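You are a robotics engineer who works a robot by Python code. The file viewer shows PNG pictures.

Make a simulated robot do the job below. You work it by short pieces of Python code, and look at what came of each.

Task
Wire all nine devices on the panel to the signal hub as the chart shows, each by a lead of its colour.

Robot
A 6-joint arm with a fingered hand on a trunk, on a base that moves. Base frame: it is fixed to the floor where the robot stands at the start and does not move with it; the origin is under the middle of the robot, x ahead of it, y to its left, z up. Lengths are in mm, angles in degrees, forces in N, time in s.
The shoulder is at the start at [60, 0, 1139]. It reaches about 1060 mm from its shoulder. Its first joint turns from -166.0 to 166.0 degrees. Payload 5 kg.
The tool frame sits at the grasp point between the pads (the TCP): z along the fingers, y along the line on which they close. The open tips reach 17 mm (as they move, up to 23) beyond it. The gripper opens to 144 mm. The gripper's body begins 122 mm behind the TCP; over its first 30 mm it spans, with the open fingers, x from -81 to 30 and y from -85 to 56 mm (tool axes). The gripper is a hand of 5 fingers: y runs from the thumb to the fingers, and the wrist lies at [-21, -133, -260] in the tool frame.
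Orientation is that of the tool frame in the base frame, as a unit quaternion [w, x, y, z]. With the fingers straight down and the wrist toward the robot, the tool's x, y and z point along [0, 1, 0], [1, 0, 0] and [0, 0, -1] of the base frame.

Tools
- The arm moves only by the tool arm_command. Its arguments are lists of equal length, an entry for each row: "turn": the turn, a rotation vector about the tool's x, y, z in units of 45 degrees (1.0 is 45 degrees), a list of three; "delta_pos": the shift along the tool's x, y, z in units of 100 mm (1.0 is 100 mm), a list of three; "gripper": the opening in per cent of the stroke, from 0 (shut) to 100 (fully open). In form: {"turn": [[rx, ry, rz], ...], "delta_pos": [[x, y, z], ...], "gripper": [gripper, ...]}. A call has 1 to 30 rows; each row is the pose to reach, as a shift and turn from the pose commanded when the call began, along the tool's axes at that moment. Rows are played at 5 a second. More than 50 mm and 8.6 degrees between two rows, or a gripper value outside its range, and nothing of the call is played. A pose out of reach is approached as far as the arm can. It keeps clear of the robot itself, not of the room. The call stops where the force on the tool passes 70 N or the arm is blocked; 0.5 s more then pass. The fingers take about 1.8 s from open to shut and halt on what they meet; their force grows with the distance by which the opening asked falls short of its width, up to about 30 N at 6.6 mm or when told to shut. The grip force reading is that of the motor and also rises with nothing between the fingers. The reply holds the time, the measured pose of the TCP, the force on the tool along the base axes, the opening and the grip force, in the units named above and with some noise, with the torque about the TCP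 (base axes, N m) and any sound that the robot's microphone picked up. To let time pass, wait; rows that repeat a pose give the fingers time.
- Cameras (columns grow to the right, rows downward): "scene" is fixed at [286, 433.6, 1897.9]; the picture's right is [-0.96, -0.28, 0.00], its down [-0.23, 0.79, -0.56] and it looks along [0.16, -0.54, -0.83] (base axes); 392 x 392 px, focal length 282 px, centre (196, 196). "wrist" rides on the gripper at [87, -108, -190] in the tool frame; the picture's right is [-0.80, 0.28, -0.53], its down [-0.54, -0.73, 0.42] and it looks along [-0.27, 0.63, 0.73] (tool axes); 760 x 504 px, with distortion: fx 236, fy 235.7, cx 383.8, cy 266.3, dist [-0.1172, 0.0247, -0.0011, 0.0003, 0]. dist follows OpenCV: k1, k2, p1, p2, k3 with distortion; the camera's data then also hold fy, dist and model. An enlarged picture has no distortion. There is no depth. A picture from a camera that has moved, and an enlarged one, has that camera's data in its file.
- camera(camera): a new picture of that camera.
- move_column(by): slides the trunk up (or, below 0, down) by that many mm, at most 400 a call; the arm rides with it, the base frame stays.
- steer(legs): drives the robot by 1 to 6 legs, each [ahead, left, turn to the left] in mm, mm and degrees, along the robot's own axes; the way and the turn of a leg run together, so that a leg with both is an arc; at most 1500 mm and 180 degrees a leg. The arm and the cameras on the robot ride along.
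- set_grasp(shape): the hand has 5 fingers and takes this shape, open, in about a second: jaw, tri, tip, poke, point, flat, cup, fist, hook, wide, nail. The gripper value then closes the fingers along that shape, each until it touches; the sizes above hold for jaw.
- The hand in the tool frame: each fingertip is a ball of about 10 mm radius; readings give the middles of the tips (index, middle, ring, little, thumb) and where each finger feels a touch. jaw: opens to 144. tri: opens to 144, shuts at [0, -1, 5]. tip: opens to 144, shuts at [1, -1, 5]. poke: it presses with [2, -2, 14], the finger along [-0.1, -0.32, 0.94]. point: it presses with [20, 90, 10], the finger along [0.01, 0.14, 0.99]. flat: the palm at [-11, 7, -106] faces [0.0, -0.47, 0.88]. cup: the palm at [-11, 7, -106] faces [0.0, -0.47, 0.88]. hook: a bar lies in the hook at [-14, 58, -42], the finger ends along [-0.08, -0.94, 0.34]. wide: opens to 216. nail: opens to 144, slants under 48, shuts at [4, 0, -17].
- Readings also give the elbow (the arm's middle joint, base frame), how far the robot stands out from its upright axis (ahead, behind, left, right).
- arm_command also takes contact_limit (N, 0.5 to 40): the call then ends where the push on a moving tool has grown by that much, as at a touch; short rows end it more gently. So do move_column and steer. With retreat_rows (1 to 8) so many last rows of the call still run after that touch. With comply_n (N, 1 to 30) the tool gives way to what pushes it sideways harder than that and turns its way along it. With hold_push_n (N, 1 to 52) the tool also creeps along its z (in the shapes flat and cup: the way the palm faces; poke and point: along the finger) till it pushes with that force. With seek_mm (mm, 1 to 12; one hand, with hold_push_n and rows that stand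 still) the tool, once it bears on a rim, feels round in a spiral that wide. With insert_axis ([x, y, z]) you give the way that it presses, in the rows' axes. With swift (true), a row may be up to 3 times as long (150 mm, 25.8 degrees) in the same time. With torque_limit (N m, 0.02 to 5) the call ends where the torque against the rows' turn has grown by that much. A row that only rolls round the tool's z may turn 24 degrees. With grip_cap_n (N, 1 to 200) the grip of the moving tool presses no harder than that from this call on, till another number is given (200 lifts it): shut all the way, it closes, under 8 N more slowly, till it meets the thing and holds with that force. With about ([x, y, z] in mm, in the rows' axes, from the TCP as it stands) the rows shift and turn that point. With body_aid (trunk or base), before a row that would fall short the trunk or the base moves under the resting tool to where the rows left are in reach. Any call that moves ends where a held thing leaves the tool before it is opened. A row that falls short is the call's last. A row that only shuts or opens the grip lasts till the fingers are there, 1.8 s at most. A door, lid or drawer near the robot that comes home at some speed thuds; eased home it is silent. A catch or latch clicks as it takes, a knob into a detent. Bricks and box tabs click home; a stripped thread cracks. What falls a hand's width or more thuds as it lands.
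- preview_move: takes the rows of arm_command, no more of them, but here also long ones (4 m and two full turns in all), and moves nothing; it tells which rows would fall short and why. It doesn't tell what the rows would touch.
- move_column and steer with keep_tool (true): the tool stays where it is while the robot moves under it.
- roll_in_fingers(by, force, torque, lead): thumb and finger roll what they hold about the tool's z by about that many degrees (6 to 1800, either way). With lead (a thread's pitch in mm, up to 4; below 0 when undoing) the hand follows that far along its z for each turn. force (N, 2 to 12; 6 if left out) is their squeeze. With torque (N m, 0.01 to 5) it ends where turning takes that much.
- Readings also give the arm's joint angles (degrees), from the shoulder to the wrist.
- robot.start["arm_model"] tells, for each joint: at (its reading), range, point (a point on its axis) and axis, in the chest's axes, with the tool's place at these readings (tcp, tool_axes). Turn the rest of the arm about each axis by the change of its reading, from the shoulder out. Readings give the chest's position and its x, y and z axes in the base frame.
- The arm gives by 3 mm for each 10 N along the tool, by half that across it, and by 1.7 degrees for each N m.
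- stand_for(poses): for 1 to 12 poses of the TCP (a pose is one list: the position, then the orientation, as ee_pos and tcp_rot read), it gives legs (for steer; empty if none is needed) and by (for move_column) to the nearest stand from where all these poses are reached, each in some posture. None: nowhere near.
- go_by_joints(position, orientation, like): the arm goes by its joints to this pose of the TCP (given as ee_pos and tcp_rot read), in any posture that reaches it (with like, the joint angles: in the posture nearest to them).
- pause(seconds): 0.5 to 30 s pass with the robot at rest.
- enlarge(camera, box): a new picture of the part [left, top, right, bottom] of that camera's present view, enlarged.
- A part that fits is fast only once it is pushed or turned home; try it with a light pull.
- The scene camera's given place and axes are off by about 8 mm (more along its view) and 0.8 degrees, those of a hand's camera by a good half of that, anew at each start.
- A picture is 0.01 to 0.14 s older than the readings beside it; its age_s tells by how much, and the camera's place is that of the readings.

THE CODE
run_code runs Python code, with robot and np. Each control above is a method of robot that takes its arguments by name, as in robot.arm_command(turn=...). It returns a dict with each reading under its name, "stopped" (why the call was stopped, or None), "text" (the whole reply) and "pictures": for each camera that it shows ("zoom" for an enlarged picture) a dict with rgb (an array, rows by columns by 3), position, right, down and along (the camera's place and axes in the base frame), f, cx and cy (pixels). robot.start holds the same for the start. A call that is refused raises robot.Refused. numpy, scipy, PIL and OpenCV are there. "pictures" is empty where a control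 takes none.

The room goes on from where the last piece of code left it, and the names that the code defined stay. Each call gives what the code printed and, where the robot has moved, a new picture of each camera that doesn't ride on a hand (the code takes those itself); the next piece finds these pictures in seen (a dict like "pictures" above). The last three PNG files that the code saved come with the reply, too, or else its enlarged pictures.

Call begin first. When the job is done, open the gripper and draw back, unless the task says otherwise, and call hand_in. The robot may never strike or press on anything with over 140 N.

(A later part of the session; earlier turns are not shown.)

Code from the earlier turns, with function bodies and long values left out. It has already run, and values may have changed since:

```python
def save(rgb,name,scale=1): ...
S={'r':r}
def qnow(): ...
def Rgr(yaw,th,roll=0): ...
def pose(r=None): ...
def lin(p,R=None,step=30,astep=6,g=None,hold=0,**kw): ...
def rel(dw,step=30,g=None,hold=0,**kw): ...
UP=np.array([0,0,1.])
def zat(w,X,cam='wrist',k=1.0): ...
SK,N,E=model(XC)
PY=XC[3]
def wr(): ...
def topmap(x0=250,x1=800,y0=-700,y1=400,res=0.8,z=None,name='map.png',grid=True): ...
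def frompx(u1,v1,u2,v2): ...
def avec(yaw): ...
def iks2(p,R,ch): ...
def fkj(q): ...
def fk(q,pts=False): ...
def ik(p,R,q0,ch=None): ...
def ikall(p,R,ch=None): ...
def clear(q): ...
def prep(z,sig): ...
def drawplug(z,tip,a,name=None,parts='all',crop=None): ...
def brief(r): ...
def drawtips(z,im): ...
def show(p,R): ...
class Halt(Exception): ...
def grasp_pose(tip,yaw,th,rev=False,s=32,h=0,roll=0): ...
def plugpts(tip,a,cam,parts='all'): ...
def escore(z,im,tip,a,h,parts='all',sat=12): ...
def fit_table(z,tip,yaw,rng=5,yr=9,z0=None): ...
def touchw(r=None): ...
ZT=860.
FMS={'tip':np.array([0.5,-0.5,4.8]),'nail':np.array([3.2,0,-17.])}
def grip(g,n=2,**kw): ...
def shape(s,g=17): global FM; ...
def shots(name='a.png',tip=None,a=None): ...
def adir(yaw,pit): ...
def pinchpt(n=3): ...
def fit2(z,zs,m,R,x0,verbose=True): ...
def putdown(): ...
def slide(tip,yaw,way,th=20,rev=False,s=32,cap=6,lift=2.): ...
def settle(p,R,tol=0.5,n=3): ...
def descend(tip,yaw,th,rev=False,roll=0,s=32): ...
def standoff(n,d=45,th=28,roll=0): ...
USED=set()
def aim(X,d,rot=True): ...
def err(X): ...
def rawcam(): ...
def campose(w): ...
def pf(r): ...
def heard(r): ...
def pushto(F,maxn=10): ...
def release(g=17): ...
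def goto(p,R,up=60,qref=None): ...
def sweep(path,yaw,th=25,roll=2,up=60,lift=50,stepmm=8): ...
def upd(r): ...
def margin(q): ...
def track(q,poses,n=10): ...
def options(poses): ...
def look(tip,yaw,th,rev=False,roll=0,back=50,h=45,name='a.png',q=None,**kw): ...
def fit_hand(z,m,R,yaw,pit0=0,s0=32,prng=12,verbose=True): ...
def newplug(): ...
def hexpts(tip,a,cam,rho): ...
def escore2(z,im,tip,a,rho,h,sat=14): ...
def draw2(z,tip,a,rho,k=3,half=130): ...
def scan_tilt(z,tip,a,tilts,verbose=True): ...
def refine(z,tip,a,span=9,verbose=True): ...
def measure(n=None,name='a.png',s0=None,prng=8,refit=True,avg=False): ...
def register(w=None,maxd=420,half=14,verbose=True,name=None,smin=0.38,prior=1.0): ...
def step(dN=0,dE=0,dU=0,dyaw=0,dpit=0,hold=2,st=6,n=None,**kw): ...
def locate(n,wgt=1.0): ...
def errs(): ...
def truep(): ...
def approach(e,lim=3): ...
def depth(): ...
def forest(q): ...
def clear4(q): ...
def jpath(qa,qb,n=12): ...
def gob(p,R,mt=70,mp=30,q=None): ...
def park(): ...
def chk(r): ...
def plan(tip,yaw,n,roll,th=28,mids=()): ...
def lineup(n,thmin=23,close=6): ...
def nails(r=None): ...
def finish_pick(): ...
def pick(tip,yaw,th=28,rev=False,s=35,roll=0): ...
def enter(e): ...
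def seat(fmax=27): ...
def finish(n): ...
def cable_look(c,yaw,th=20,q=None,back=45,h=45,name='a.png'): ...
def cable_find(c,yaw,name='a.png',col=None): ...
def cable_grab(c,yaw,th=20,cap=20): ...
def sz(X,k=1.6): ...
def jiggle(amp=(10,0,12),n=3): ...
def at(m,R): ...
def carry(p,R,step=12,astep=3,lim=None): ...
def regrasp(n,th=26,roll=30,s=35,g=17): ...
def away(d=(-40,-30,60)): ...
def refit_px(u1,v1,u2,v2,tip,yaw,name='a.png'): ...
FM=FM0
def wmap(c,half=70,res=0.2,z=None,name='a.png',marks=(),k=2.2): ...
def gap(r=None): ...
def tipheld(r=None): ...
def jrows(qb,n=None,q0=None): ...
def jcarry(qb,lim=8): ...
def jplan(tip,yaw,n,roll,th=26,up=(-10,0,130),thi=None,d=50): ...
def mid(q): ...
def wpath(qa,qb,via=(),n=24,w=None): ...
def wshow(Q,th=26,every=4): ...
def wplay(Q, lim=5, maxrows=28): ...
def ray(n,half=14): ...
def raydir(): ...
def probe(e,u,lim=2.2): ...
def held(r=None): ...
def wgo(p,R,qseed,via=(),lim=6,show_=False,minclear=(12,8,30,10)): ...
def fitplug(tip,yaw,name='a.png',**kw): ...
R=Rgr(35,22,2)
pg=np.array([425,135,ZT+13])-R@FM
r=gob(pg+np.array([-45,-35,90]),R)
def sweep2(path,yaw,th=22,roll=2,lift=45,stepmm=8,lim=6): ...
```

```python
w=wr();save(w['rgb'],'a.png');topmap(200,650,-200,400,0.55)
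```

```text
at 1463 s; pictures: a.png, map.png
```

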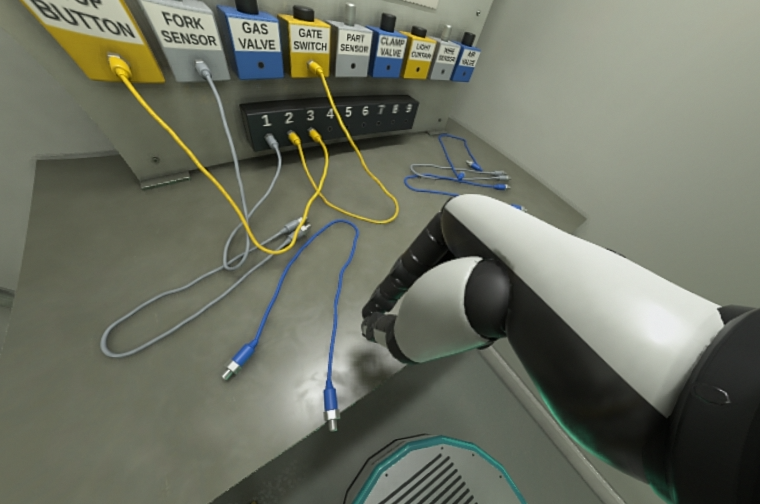

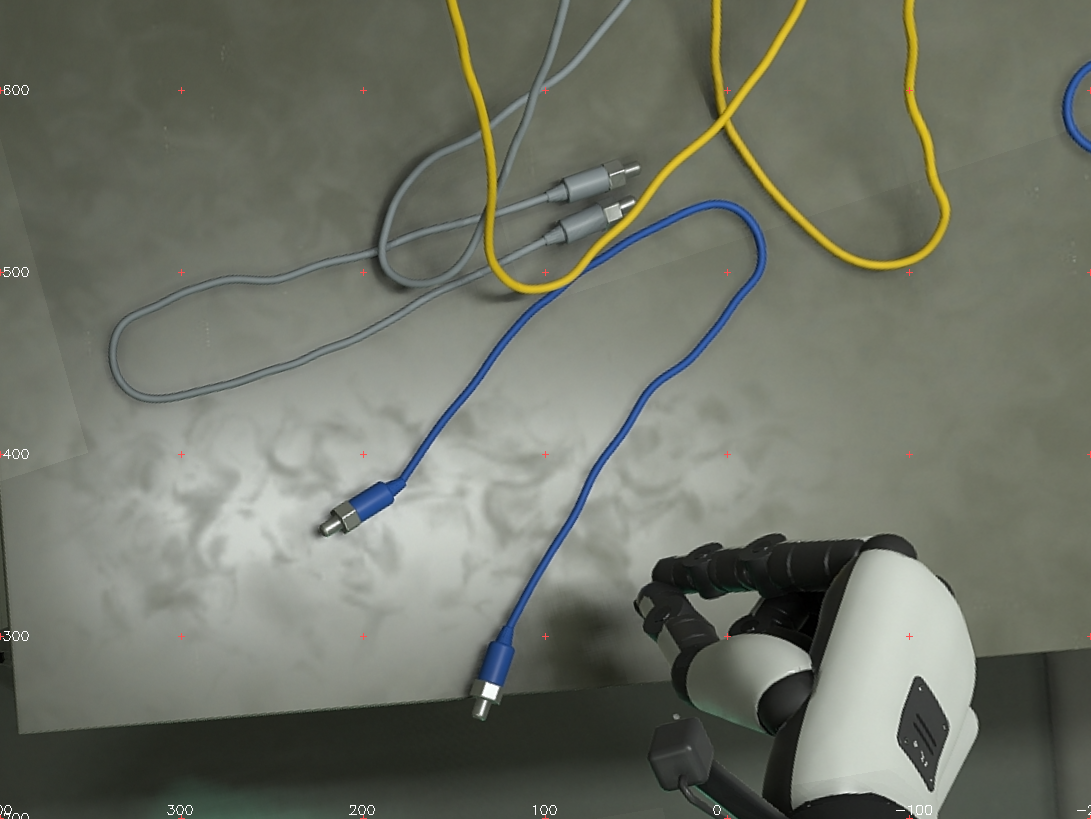

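```python
tip,yaw=frompx(480,719,507,626);print(tip,yaw)
FM0=FM;FM=FMS['nail']
g=grasp_pose(tip,yaw,26,s=36)
def hp(m,yaw,th=26,roll=0):
    R=Rgr(yaw,th,roll);return np.array(m,float)-R@FM,R
way=[g,(g[0]+np.array([15,0,70]),g[1]),hp((330,70,960),yaw+55),hp((370,0,960),yaw+110),hp((420,-110,960),yaw+160),hp((450,-170,960),364)]
for q in ikall(*g):
    print('start',np.round(q));qq=q
    for a,b in zip(way[:-1],way[1:]):
        t=track(qq,[a,b]);print('   ',t);qq=ik(*b,t[5])[0]
for k in range(2,6): print(k,[np.round(q).astype(int).tolist() for q in ikall(*way[k])])
FM=FM0;print(qnow())
```

```text
[254.2 136.1 863.6] 163.81079374297303
start [   4.   41.  101. -111.  -76.  100.]
    (np.float64(0.0), 1, 46, 77, [7, 279, 570], array([   4.,   35.,   99., -111.,  -83.,  110.]))
    (np.float64(0.0), 5, 35, 88, [72, 149, 573], array([  -4.,   52.,   66., -116., -129.,  107.]))
    (np.float64(0.0), 6, 14, 128, [89, 134, 627], array([ -12.,   50.,   69., -150., -128.,   65.]))
    (np.float64(195.3), 6, 0, 89, [59, 168, 630], array([  -9.,   35.,   90., -164.,  -89.,   10.]))
    (np.float64(266.6), 6, 0, 44, [61, 218, 535], array([   5.,   23.,  103., -164.,  -44.,  -38.]))
start [   4.   41.  101.   26.   76. -122.]
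    (np.float64(0.0), 1, 46, 77, [7, 279, 570], array([   4.,   35.,   99.,   21.,   83., -118.]))
    (np.float64(0.0), 6, 7, 88, [72, 149, 572], array([  -4.,   52.,   66.,  -29.,  129., -165.]))
    (np.float64(120.3), 6, 0, 127, [86, 135, 627], array([ -12.,   49.,   70.,  -60.,  127., -172.]))
    (np.float64(152.1), 5, 0, 81, [82, 176, 519], array([  -8.,   32.,  100.,  -70.,   81., -172.]))
    (np.float64(156.4), 5, 0, 37, [81, 265, 410], array([   7.,   22.,  117.,  -88.,   37., -172.]))
2 [[-4, 52, 66, -116, -129, 107], [-4, 52, 66, -29, 129, -165]]
3 [[-12, 50, 69, -150, -128, 65], [-12, 50, 69, -62, 128, 153]]
4 [[-7, 34, 97, 157, -82, 11], [-7, 34, 97, -70, 82, 144]]
5 [[6, 24, 114, 116, -39, -19], [6, 24, 114, -84, 39, 141]]
[-14.1   1.2 140.6 -89.1  25.5 138.4]
at 1463 s; pictures: none, as the robot has not moved
```

```python
FM=FMS['nail']
qa=ik(*way[1],np.array([4,35,99,-111,-83,110.]))[0]
pe,Re=hp((455,-150,975),PY,26,45);print([np.round(q) for q in ikall(pe,Re)])
qe=ik(pe,Re,np.array([12,43,80,-152,-47,-89.]))[0];print(qe)
Q=wpath(qa,qe,[(350,40,975),(390,-80,985)],n=24);wshow(Q,26,2)
so=standoff(4,50,26,45);print([np.round(q) for q in ikall(so[0]-np.array([135,0,0]),so[1])])
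FM=FM0
```

```text
[array([ 23.,  27., 101.,  11.,  44.,  52.]), array([  23.,   27.,  101., -146.,  -44., -105.])]
[  23.26   26.7   101.01 -145.87  -44.43 -105.11]
[   4   35   99 -111  -83  110] [304 126 941] yaw 163 pitch 0 roll 0 (70, 279, 570, 116) 48
[   5   31  101 -114  -80   92] [316 103 950] yaw 175 pitch -14 roll -2 (80, 292, 565, 131) 46
[   6   27  104 -117  -77   74] [328  81 959] yaw -172 pitch -28 roll 0 (88, 308, 560, 152) 43
[   7   23  106 -120  -73   56] [340  58 968] yaw -156 pitch -39 roll 4 (95, 321, 552, 165) 41
[   8   20  109 -123  -70   38] [352  35 975] yaw -134 pitch -47 roll 12 (101, 334, 543, 179) 38
[  10   18  111 -126  -67   20] [360   9 978] yaw -110 pitch -49 roll 21 (101, 331, 523, 164) 36
[  13   17  112 -129  -64    2] [369 -17 980] yaw -87 pitch -46 roll 31 (98, 321, 492, 154) 35
[  15   16  113 -131  -61  -16] [377 -42 982] yaw -68 pitch -39 roll 40 (94, 313, 464, 148) 33
[  18   16  113 -134  -57  -34] [386 -68 984] yaw -52 pitch -31 roll 49 (91, 308, 442, 146) 30
[  20   18  112 -137  -54  -51] [400 -91 983] yaw -38 pitch -21 roll 55 (88, 300, 428, 142) 27
[  21   21  109 -140  -51  -69] [ 418 -110  981] yaw -24 pitch -12 roll 57 (84, 289, 423, 134) 24
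[  22   24  105 -143  -48  -87] [ 437 -130  978] yaw -10 pitch -5 roll 53 (83, 280, 417, 130) 21
[  23   27  101 -146  -44 -105] [ 455 -150  975] yaw 4 pitch 0 roll 44 (84, 273, 401, 129) 18
min [ 70 273 401 116] 18.12902638708394
[array([14., 35., 95., 10., 39., 64.]), array([  14.,   35.,   95., -150.,  -39.,  -96.])]
at 1463 s; pictures: none, as the robot has not moved
```

```python
chk(rel([20,0,40],step=15));shape('nail')
g=grasp_pose(tip,yaw,26,s=36);qg=np.array([4,41,101,-111,-76,100.])
wgo(g[0]+UP*60-avec(yaw)*45,g[1],qg,via=[(350,90,1000)],lim=None,show_=True)
t2,y2=fitplug(tip,yaw)
```

```text
[-13  -1 136 -73  27 119] [ 343   64 1012] yaw 42 pitch -4 roll 1 (141, 341, 630, 192) 11
[ -9  -1 137 -78  13 118] [ 346   75 1007] yaw 55 pitch -3 roll 0 (136, 326, 629, 180) 10
[ -4   1 137 -83  -1 117] [ 349   87 1001] yaw 68 pitch -3 roll 0 (131, 314, 626, 164) 10
[  1   4 135 -87 -15 116] [348  93 991] yaw 80 pitch -2 roll 0 (120, 308, 621, 151) 12
[  5   9 130 -92 -29 115] [345  97 979] yaw 93 pitch -1 roll 0 (108, 305, 588, 142) 17
[  8  16 124 -97 -43 114] [341 101 967] yaw 108 pitch 0 roll 1 (96, 302, 558, 138) 23
[   9   24  115 -102  -57  113] [338 105 955] yaw 124 pitch 0 roll 0 (84, 281, 538, 135) 32
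[   8   32  104 -107  -71  112] [335 109 943] yaw 143 pitch 0 roll 0 (73, 264, 535, 106) 43
[   5   40   92 -111  -85  111] [332 114 931] yaw 163 pitch 0 roll 0 (60, 251, 556, 89) 53
min [ 60 251 534  89] 9.59841775162306
q [   5.1   39.9   92.3 -111.2  -85.4  111.2]
fit [254.2 136.1 863.6] 163.8 -> [255.68 142.57 863.6 ] 158.5 0.66 [   5.1   39.9   92.3 -111.2  -85.4  111.3]
at 1478 s; pictures: scene, a.png
```

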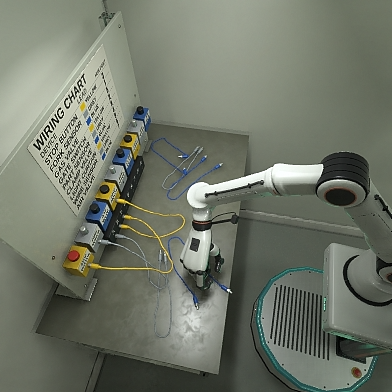

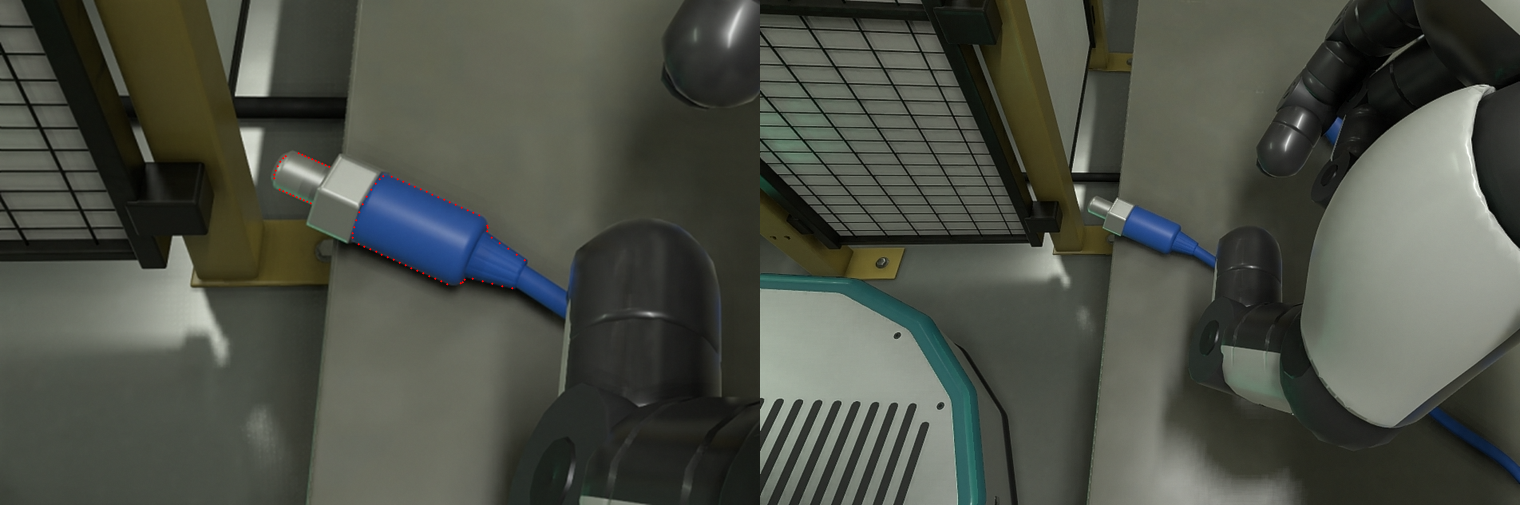

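```python
pick(t2,y2,26,s=36)
g=grasp_pose(t2,y2,26,s=36);p,R=pose();carry(g[0]+np.array([15,0,70]),R,step=8,lim=4);brief(S['r'])
Q=wpath(qnow(),qe,[(345,40,975),(385,-80,985)],n=24)
wplay(Q[:13],lim=4);brief(S['r']);save(sz(np.array([430,80,900.]),2.6),'a.png')
```

```text
STOPPED: stopped in row 13: the force on the tool changed by as much as was asked; the commanded po
tips above table 11.9 xy err [-0.33 -0.68] touch [[-3.5, 16.0, -6.6], None, None, None, None] [[296.1, 143.1, 859.5], None] [-0.3, 0.2, 1.3]
down 11.4 1.96 [[-2.8, 15.6, -7.3], None, None, None, None]
{'ee_pos': [285.6, 130.1, 853.3], 'contact_force': [0.3, 0.0, 3.6], 'mean force': [0.15, 0.1, 2.23], 'gripper_width': 9.2, 'gripper_force': 5.3, 'touch': [[2.7, 6.3, -14.2], None, None, None, [0.5, -9.9, -13.0]]} tips [5.0, 13.8, -16.1] [3.5, -17.3, -17.9] []
{'ee_pos': [284.3, 130.8, 864.8], 'contact_force': [-0.3, -1.1, 0.2], 'mean force': [-0.14, 0.1, -0.06], 'gripper_width': 6.4, 'gripper_force': 13.1, 'touch': [[4.0, 4.7, -14.0], None, None, None, [2.2, -8.2, -15.0]]} tips [5.4, 12.6, -16.3] [3.0, -15.1, -17.8] []
{'ee_pos': [300.3, 131.1, 922.4], 'contact_force': [0.5, 0.2, 0.3], 'mean force': None, 'gripper_width': 6.2, 'gripper_force': 13.1, 'touch': [[4.3, 4.9, -13.8], None, None, None, [2.9, -7.6, -13.6]]} tips [5.4, 12.6, -16.3] [4.2, -16.3, -17.7] []
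q [  12.8   15.7  114.1 -128.1  -61.5    2.4]
{'ee_pos': [377.1, -15.0, 969.4], 'contact_force': [-0.5, -0.5, -0.1], 'mean force': None, 'gripper_width': 6.2, 'gripper_force': 13.7, 'touch': [[4.9, 4.9, -13.8], None, None, None, [4.6, -7.5, -15.1]]} tips [5.4, 12.6, -16.3] [5.2, -15.9, -17.4] []
at 1502 s; pictures: scene, a.png
```

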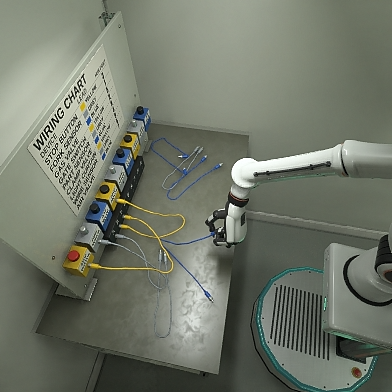

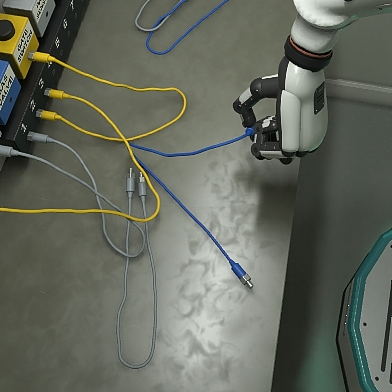

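```python
topmap(230,780,-400,400,0.7);save(wr()['rgb'],'a.png')
```

```text
at 1502 s; pictures: map.png, a.png
```

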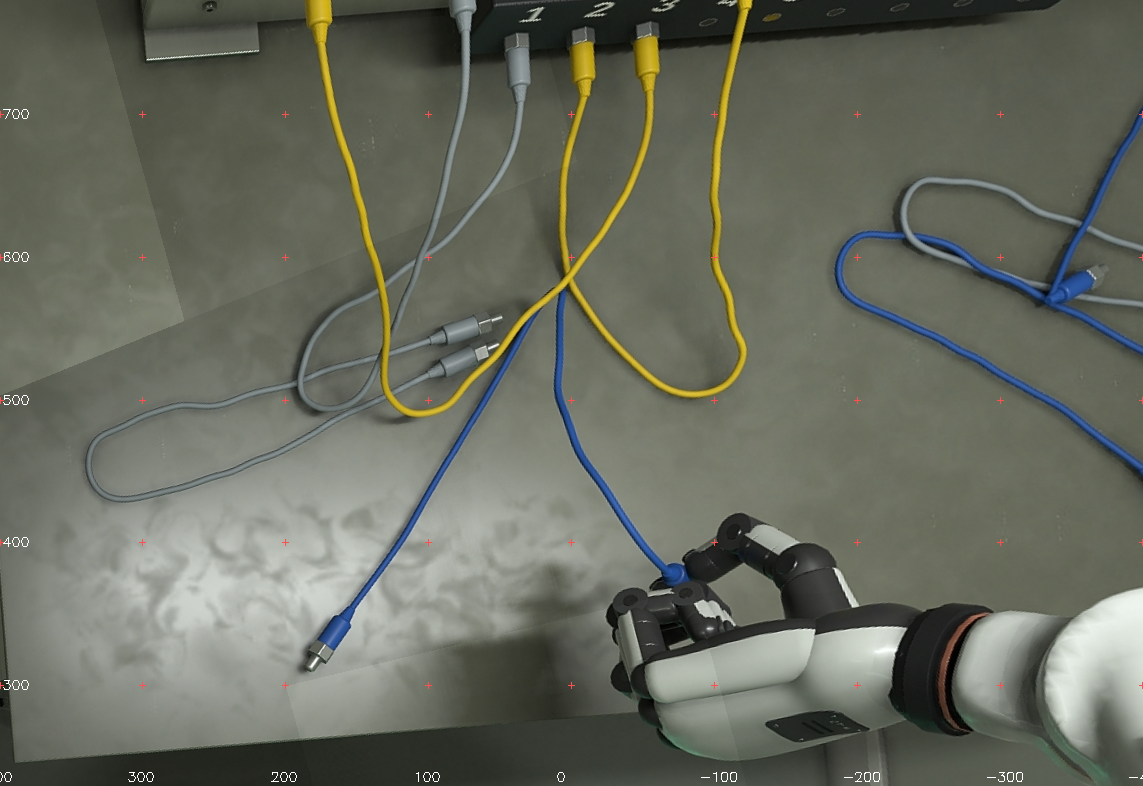

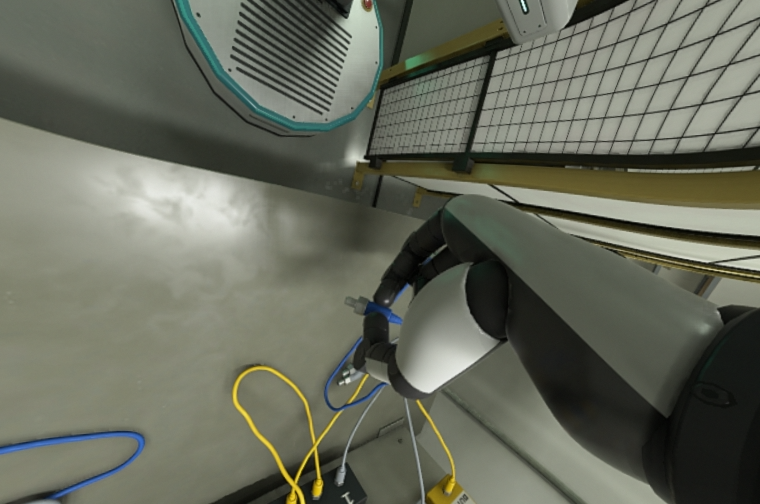

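```python
p,R=pose();carry(p+np.array([20,-130,0]),R,step=10,lim=3)
pe,Re=hp((460,-240,985),-30,26,50);qe1=ik(pe,Re,np.array([25,24,105,-143,-55,-70.]))[0]
Q=wpath(qnow(),qe1,n=12);wshow(Q,26,3)
wplay(Q,lim=3);brief(S['r']);topmap(230,780,-500,400,0.75)
```

```text
[  26   24  102 -128  -72   -2] [ 386 -148  979] yaw -89 pitch -46 roll 31 (97, 316, 362, 194) 36
[  26   23  103 -135  -63  -19] [ 404 -171  980] yaw -70 pitch -35 roll 43 (91, 299, 348, 190) 29
[  26   23  103 -142  -55  -36] [ 423 -194  982] yaw -56 pitch -23 roll 53 (88, 284, 339, 188) 22
[  26   24  103 -148  -46  -54] [ 441 -217  983] yaw -43 pitch -10 roll 55 (88, 271, 339, 187) 16
[  27   25  102 -155  -37  -71] [ 460 -240  985] yaw -30 pitch 0 roll 50 (90, 261, 346, 189) 9
min [ 87 261 338 187] 9.256032685508444
q [  26.4   25.1  102.6 -155.1  -36.8  -70.4]
{'ee_pos': [469.7, -232.1, 975.6], 'contact_force': [-0.3, 0.0, 0.3], 'mean force': None, 'gripper_width': 6.3, 'gripper_force': 13.6, 'touch': [[3.9, 5.9, -13.9], None, None, None, [3.1, -8.0, -14.8]]} tips [4.3, 13.6, -15.7] [3.8, -15.3, -17.6] []
at 1514 s; pictures: scene, map.png
```

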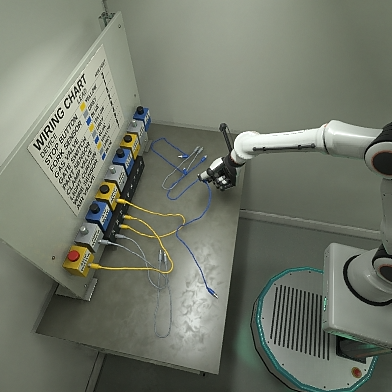

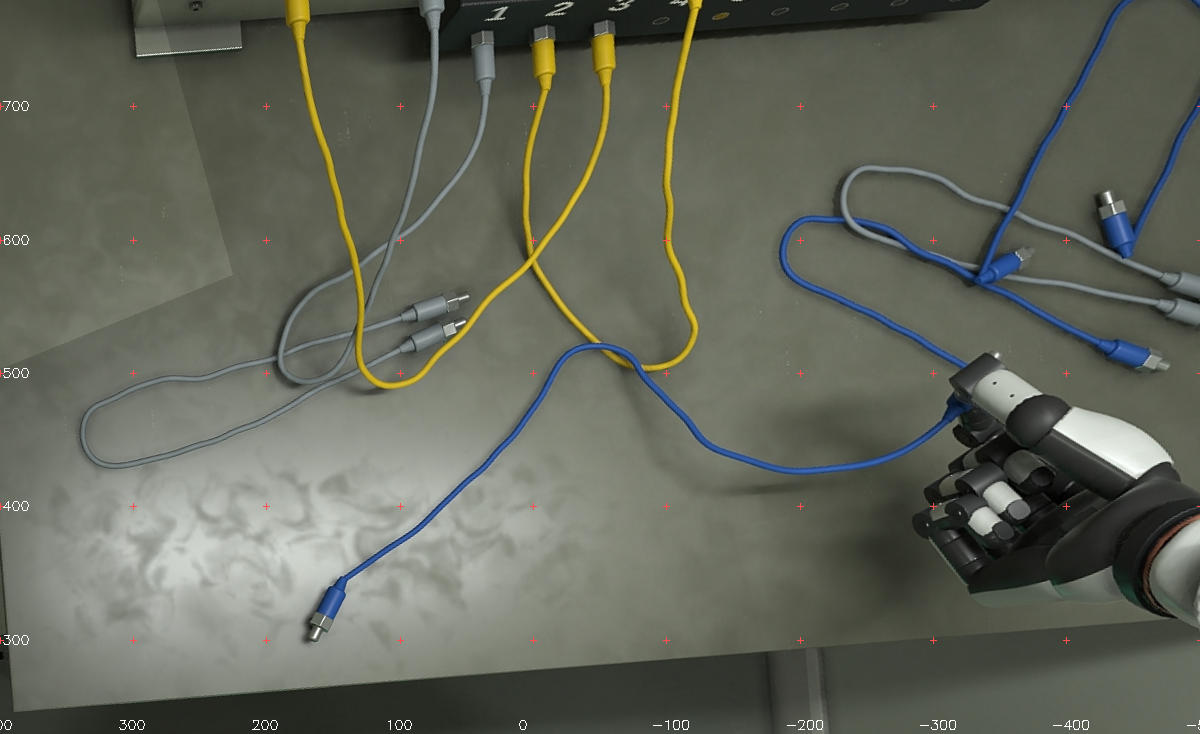

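```python
r=upd(robot.steer(legs=[[130,0,0]],contact_limit=5));print(r['robot x, y, heading'],r['ee_pos']);brief(r)
so=standoff(4,55,26,45);qb=ik(*so,np.array([14,35,95,-150,-39,-96.]))[0]
Q=wpath(qnow(),qb,[(610,-150,950)],n=16);wshow(Q,26,2)
topmap(230,780,-500,400,0.75)
```

```text
[-101.3, -0.6, -0.0] [594.4, -232.8, 975.9]
{'ee_pos': [594.4, -232.8, 975.9], 'contact_force': [0.1, -1.6, -0.4], 'mean force': None, 'gripper_width': 6.3, 'gripper_force': 13.5, 'touch': [[3.6, 5.8, -13.2], None, None, None, [3.1, -7.5, -15.1]]} tips [4.3, 13.6, -15.7] [3.8, -15.3, -17.6] []
[  26   25  103 -155  -37  -70] [ 584 -240  985] yaw -30 pitch 0 roll 49 (90, 137, 337, 164) 9
[  25   26  102 -154  -37  -74] [ 590 -219  977] yaw -26 pitch 0 roll 49 (83, 131, 352, 142) 10
[  23   27  102 -154  -37  -77] [ 596 -199  969] yaw -21 pitch 0 roll 48 (76, 125, 367, 120) 10
[  22   28  101 -153  -38  -80] [ 602 -178  961] yaw -17 pitch 0 roll 48 (68, 118, 383, 99) 11
[  20   30  100 -153  -38  -83] [ 608 -157  953] yaw -13 pitch -1 roll 47 (61, 112, 399, 79) 11
[  18   31   99 -152  -38  -86] [ 616 -136  947] yaw -8 pitch -1 roll 46 (55, 105, 416, 60) 12
[  17   32   97 -151  -39  -89] [ 625 -115  943] yaw -4 pitch 0 roll 46 (51, 96, 432, 44) 13
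[  15   34   96 -151  -39  -92] [635 -94 938] yaw 0 pitch 0 roll 45 (47, 88, 449, 33) 13
[  13   35   94 -150  -40  -95] [644 -74 934] yaw 4 pitch 0 roll 45 (43, 79, 462, 18) 14
min [ 43  79 337  18] 8.900000000000006
at 1517 s; pictures: scene, map.png
```

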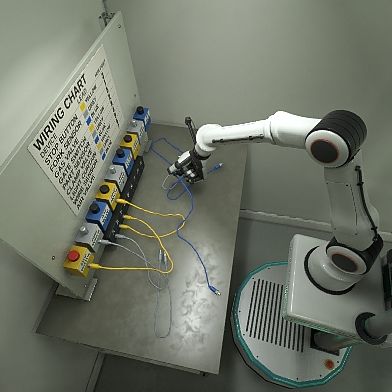

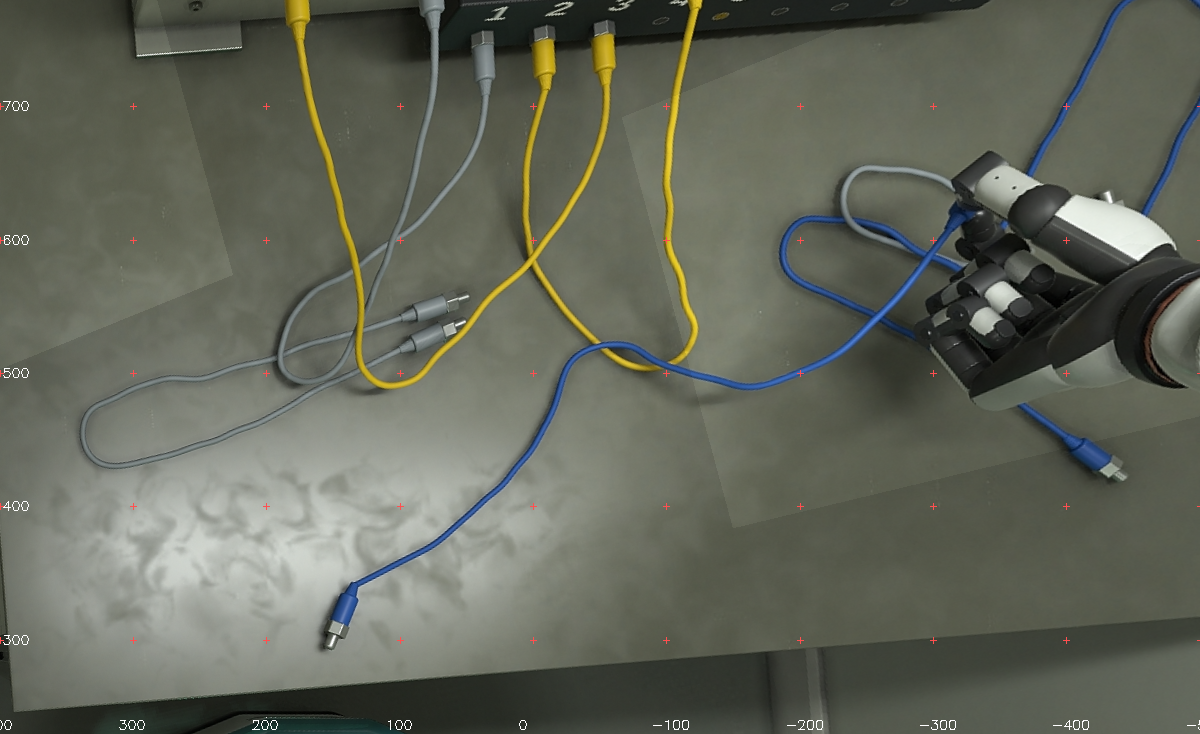

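```python
p,R=pose();carry(p+np.array([35,-105,-15]),R,step=10,lim=3);brief(S['r'])
Q=wpath(qnow(),qb,[(610,-150,945)],n=16);wplay(Q,lim=4);brief(S['r'])
topmap(230,780,-500,400,0.75)
e=lineup(4)
```

```text
{'ee_pos': [629.0, -337.5, 960.1], 'contact_force': [0.6, 0.6, -0.4], 'mean force': None, 'gripper_width': 6.3, 'gripper_force': 13.7, 'touch': [[4.0, 6.8, -13.0], None, None, None, [3.0, -7.5, -15.1]]} tips [4.3, 13.6, -15.7] [3.8, -15.3, -17.6] []
q [  13.4   35.1   93.8 -150.4  -40.   -94.7]
{'ee_pos': [648.9, -61.3, 924.0], 'contact_force': [-0.3, -0.4, 0.4], 'mean force': None, 'gripper_width': 6.2, 'gripper_force': 13.6, 'touch': [[3.9, 5.9, -14.6], None, None, None, [3.1, -8.2, -15.1]]} tips [5.3, 11.8, -15.7] [3.8, -15.3, -17.6] []
tilt scan -6:0.40 -3:0.42 -0:0.46 3:0.47 6:0.46 8:0.43 11:0.40
tip tool [32.8  -0.98  2.29] lean 22.4 skew -0.2 s 33.7 grip 6.2 14.2
register ['part', 'clamp', 4, 5, 6, 7, 8, 9] shift [-0.06 -0.38 -1.63] sd [0.16 0.13 0.09] res 0.08
tip-socket (in,right,up,yaw,pitch) [-54.17   1.51   3.15   2.63   2.55]
register ['part', 'clamp', 4, 5, 6, 7, 8, 9] shift [ 0.54  0.18 -0.14] sd [0.13 0.12 0.09] res 0.08
rel change [ 1.12  0.22 -0.79]
tip-socket (in,right,up,yaw,pitch) [-28.57  -0.07   0.52   0.41   1.13]
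tilt scan -8:0.45 -6:0.48 -3:0.52 0:0.56 3:0.56 6:0.53 9:0.49
tip tool [33.04 -1.13  2.13] lean 22.0 skew -0.3 s 33.6 grip 6.2 13.3
tip-socket (in,right,up,yaw,pitch) [-5.83  0.08  0.25  0.57  1.5 ]
lean 23.6 (44, 21, 460)
at 1540 s; pictures: scene, map.png, a.png
```

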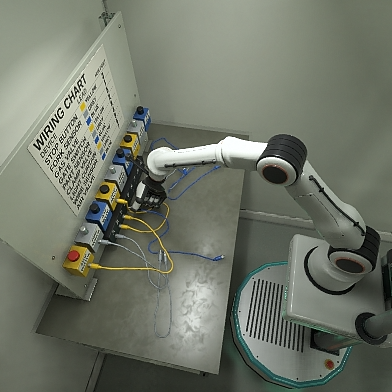

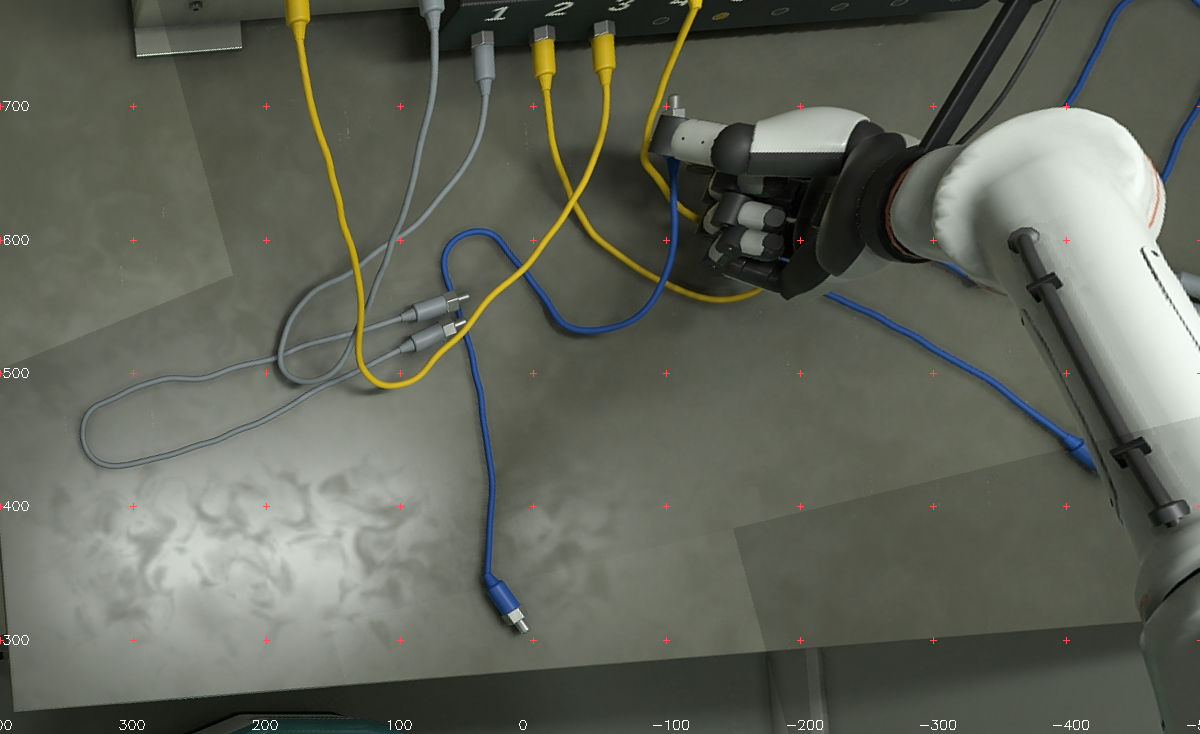

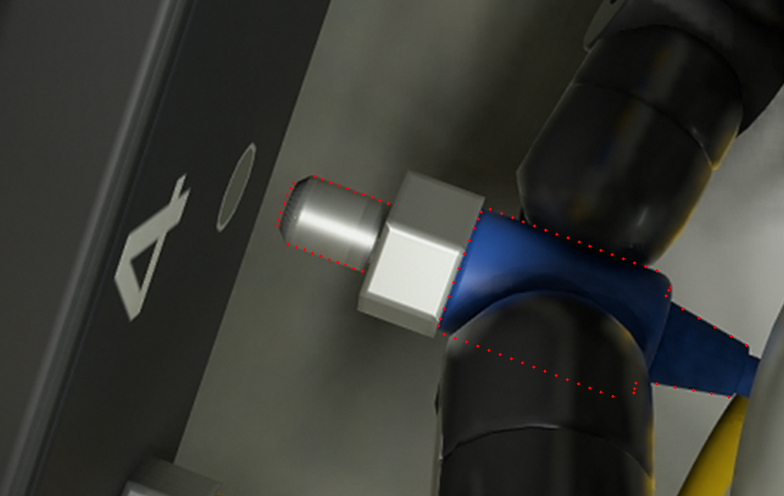

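```python
d=probe(e,0.5)
if d>2.4 and pf(S['r'])[0]<2.5: finish(4)
```

```text
STOPPED: stopped in row 14: the force on the tool changed by as much as was asked; the commanded po
depth 3.6 force [ 0.85  0.87 -1.88] 4.2 29.7
4.9:2(2,-1) 5.5:3(-0,1) 6.7:10(0,1) 7.9:12(1,-0) 8.6:15(1,1) 9.0:17(-0,1) 9.5:17(1,-0) 10.7:19(1,1) 11.1:23(0,2) 11.4:26(-0,3) 11.7:28(0,2)
Traceback (most recent call last):
  File "code174", line 2, in <module>
    if d>2.4 and pf(S['r'])[0]<2.5: finish(4)
                                    ~~~~~~^^^
  File "code87", line 17, in finish
    seat();release();USED.add(n);S.pop('rel',None)
    ~~~~^^
  File "code87", line 12, in seat
    pushto(1);save(i1,'a.png',0.7);raise Halt('no snap')
                                   ^^^^^^^^^^^^^^^^^^^^^
Halt: no snap
at 1562 s; pictures: scene, b.png, a.png
```

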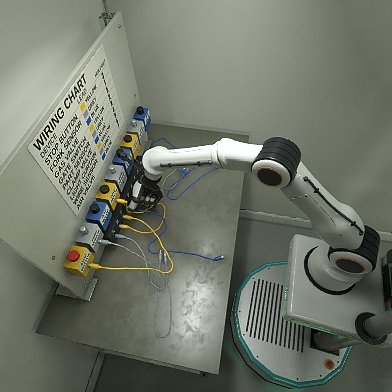

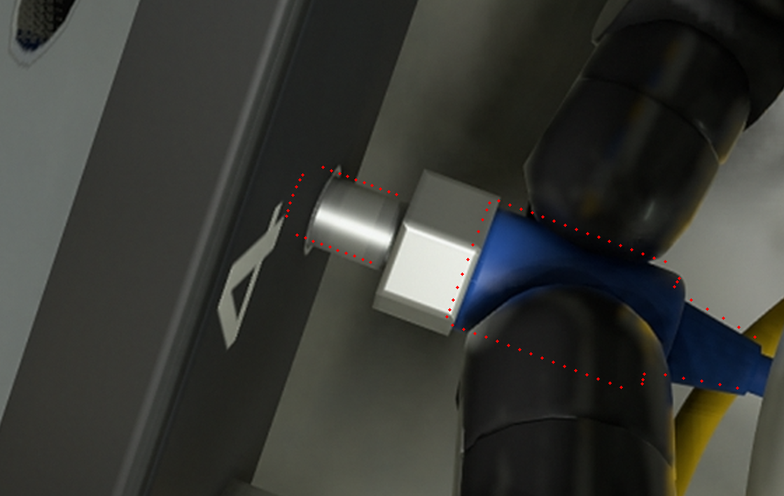

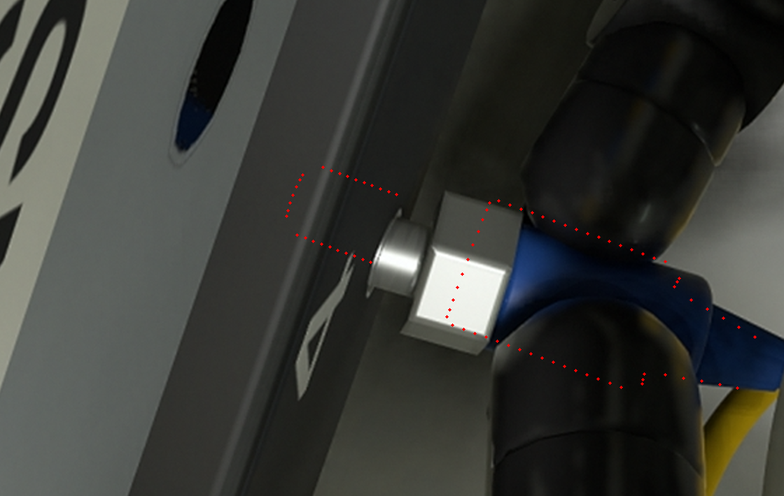

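```python
print(pf(S['r']),S['r']['torque']);brief(S['r'])
measure(None,'a.png',prng=12,s0=31)
p,R=campose(wr());a=R@S['ah'];print('yaw right',np.degrees(a@E),'pitch',np.degrees(a[2]))
save(wr()['rgb'],'b.png')
```

```text
[ 2.91  1.6  -1.86] [-0.02, 0.01, -0.05]
{'ee_pos': [713.4, -57.4, 920.1], 'contact_force': [-2.4, -1.6, -0.7], 'mean force': [-2.78, -1.82, -1.86], 'gripper_width': 2.3, 'gripper_force': 30.0, 'touch': [[3.0, 6.4, -10.6], None, None, None, [0.9, -7.3, -10.7]]} tips [4.9, 11.7, -15.3] [1.3, -14.0, -17.9] []
tilt scan -5:0.42 -2:0.44 1:0.48 4:0.48 7:0.47 9:0.45 12:0.43
tip tool [29.52 -2.11  2.18] lean 21.1 skew -2.5 s 29.8 grip 2.3 29.6
yaw right -0.3501365181351507 pitch 3.5830431120051416
at 1563 s; pictures: scene, a.png, b.png
```

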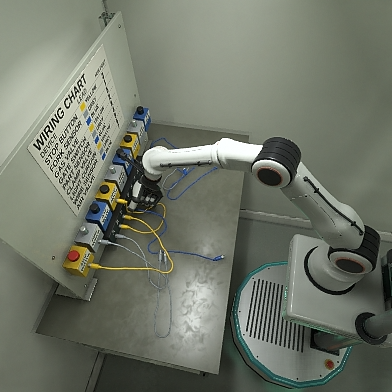

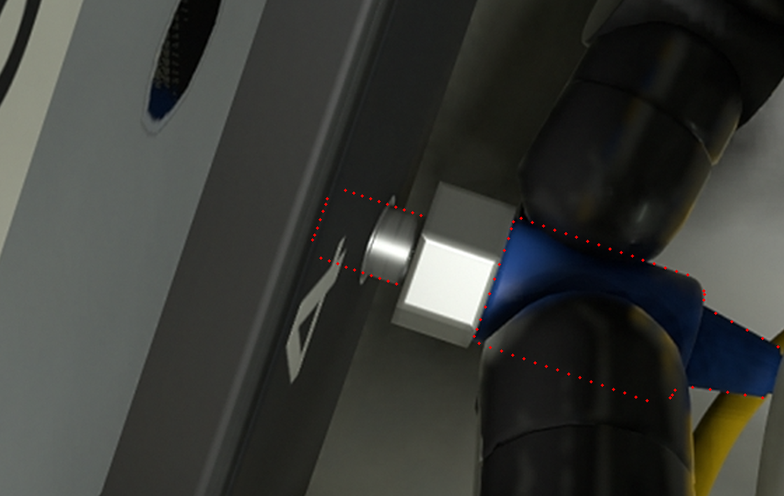

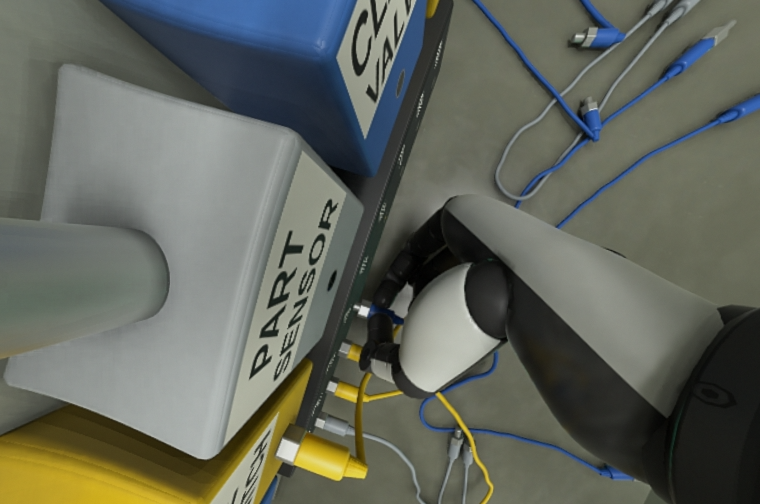

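```python
print(wr()['position'],SK['part'])
r=step(0,0.3,1.0,st=0.5,hold=2);print(pf(r))
r=pushto(18);print(pf(r),depth(),heard(r),r['torque'])
snap=False
for dE,dU in [(1,0),(-1,1),(-1,-1),(1,-1),(0,1)]:
    r=step(0.3,dE,dU,st=0.5,hold=2);print(dE,dU,pf(r),round(depth(),1),heard(r),r['torque'])
    if heard(r): snap=True;break
measure(None,'a.png',refit=False);
```

```text
[ 716.77 -128.63 1136.06] [ 736.78 -104.09 1045.22]
[ 2.93  0.41 -2.73]
[16.04  1.16 -1.25] 11.116170304006324 [] [0.03, -0.07, -0.09]
1 0 [16.58 -0.71 -1.06] 11.2 [] [0.03, -0.08, -0.07]
-1 1 [16.8  -0.75 -1.35] 11.2 [] [0.05, -0.1, -0.1]
-1 -1 [18.11  1.   -0.32] 11.5 [] [-0.02, -0.11, -0.12]
1 -1 [19.53 -0.26  1.27] 11.4 [] [0.04, -0.08, -0.12]
0 1 [18.99 -0.95 -0.28] 11.7 [] [0.04, -0.06, -0.12]
at 1573 s; pictures: scene, a.png
```

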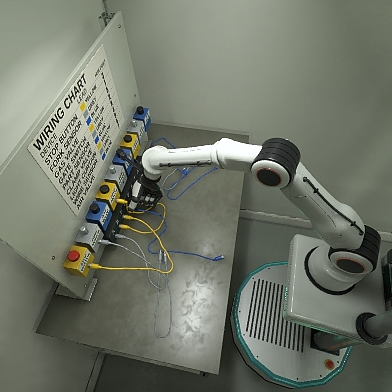

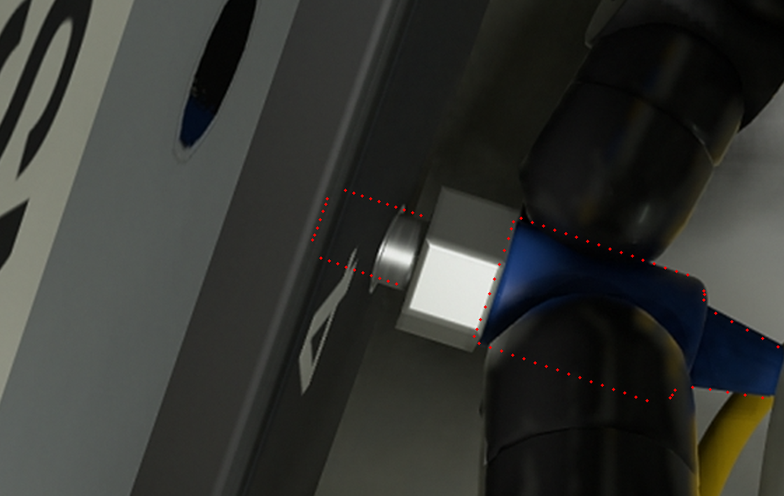

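```python
for k,(dE,dU) in enumerate([(-0.8,0.5),(0.8,-0.8),(-0.8,-0.3),(0.3,0.9),(0.6,-0.6),(-0.8,0),(0.4,0.6),(0,-0.6)]):
    f=pf(S['r'])
    r=step(1.0,dE+np.clip(0.12*f[1],-.4,.4),dU+np.clip(0.12*f[2],-.4,.4),st=0.6,hold=2);print(pf(r),round(depth(),1),heard(r),r['torque'])
    if heard(r): snap=True;break
    if pf(r)[0]>32 or r['stopped']: break
measure(None,'a.png',refit=False);
```

```text
[20.39  0.98 -0.34] 12.0 [] [0.03, -0.07, -0.11]
[20.42 -0.13 -0.51] 13.3 [] [0.0, -0.06, -0.12]
[24.08  0.52  1.69] 13.6 [] [0.05, -0.11, -0.14]
[23.33  1.14 -0.01] 13.8 [] [0.02, -0.07, -0.12]
[27.13 -0.89  2.86] 13.4 [] [0.0, -0.11, -0.15]
[26.48  0.72  0.85] 13.5 [] [-0.02, -0.08, -0.1]
[26.94  0.35  1.08] 15.2 ['heard: snap'] [-0.03, -0.09, -0.2]
at 1582 s; pictures: scene, a.png
```

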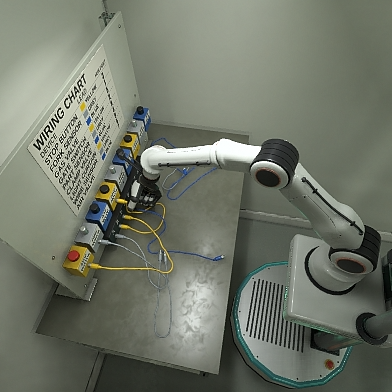

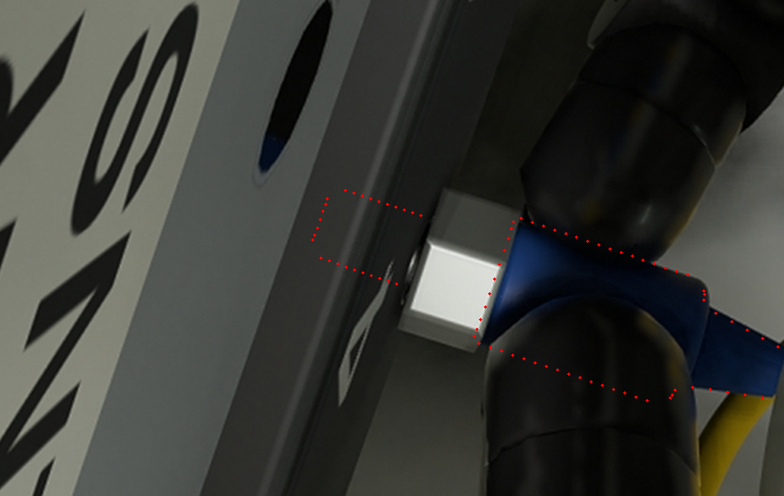

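```python
for dE,dU in [(0.4,-0.3),(-0.5,0.3),(0.2,0.3),(0,-0.3)]:
    r=step(0.9,dE,dU,st=0.6,hold=2);print(pf(r),round(depth(),1),heard(r))
    if pf(r)[0]>33: break
measure(None,None,refit=False);i1=S['im']
pushto(-4,maxn=12);print('pull',pf(S['r']));measure(None,None,refit=False);i2=S['im']
pushto(17);pushto(1)
save(np.hstack([i1[:,200:1000],i2[:,200:1000]]),'a.png',0.7)
```

```text
[29.19 -0.16  0.22] 15.4 []
[30.93  0.22  0.22] 15.4 []
[33.74 -0.05  0.53] 15.3 []
pull [-2.62  1.63 -5.16]
at 1598 s; pictures: scene, a.png
```

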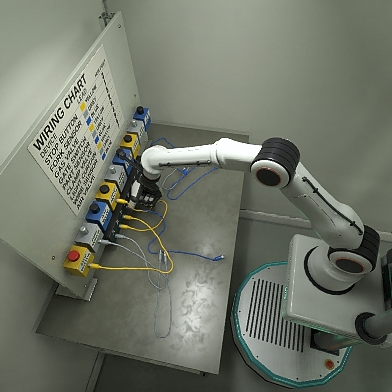

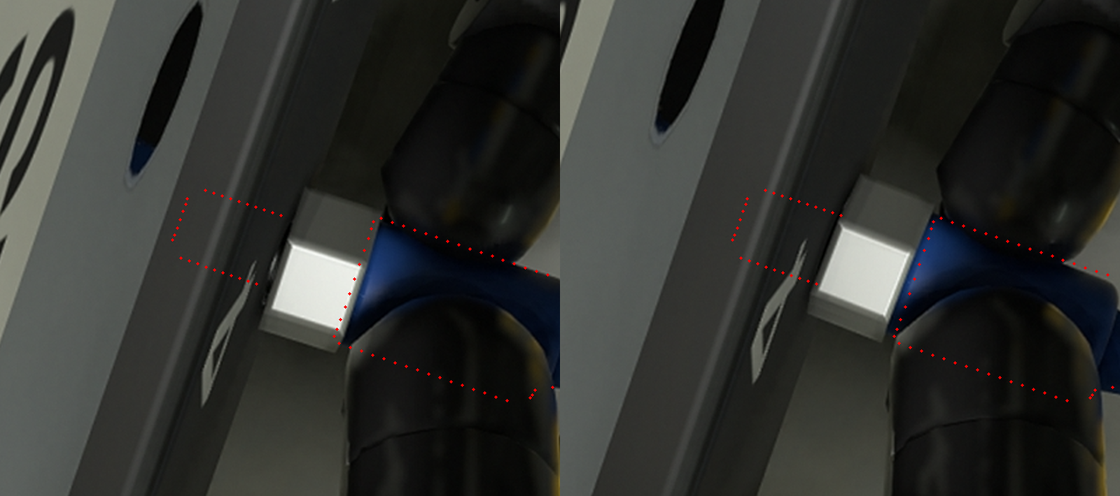

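```python
release();USED.add(4);S.pop('rel',None)
w=wr();z=zat(w,SK[4]-N*15);save(z['rgb'],'a.png')
chk(rel([-50,-70,20],step=12,contact_limit=4));park();topmap(230,800,-620,400,0.8)
```

```text
at 1614 s; pictures: scene, a.png, map.png
```

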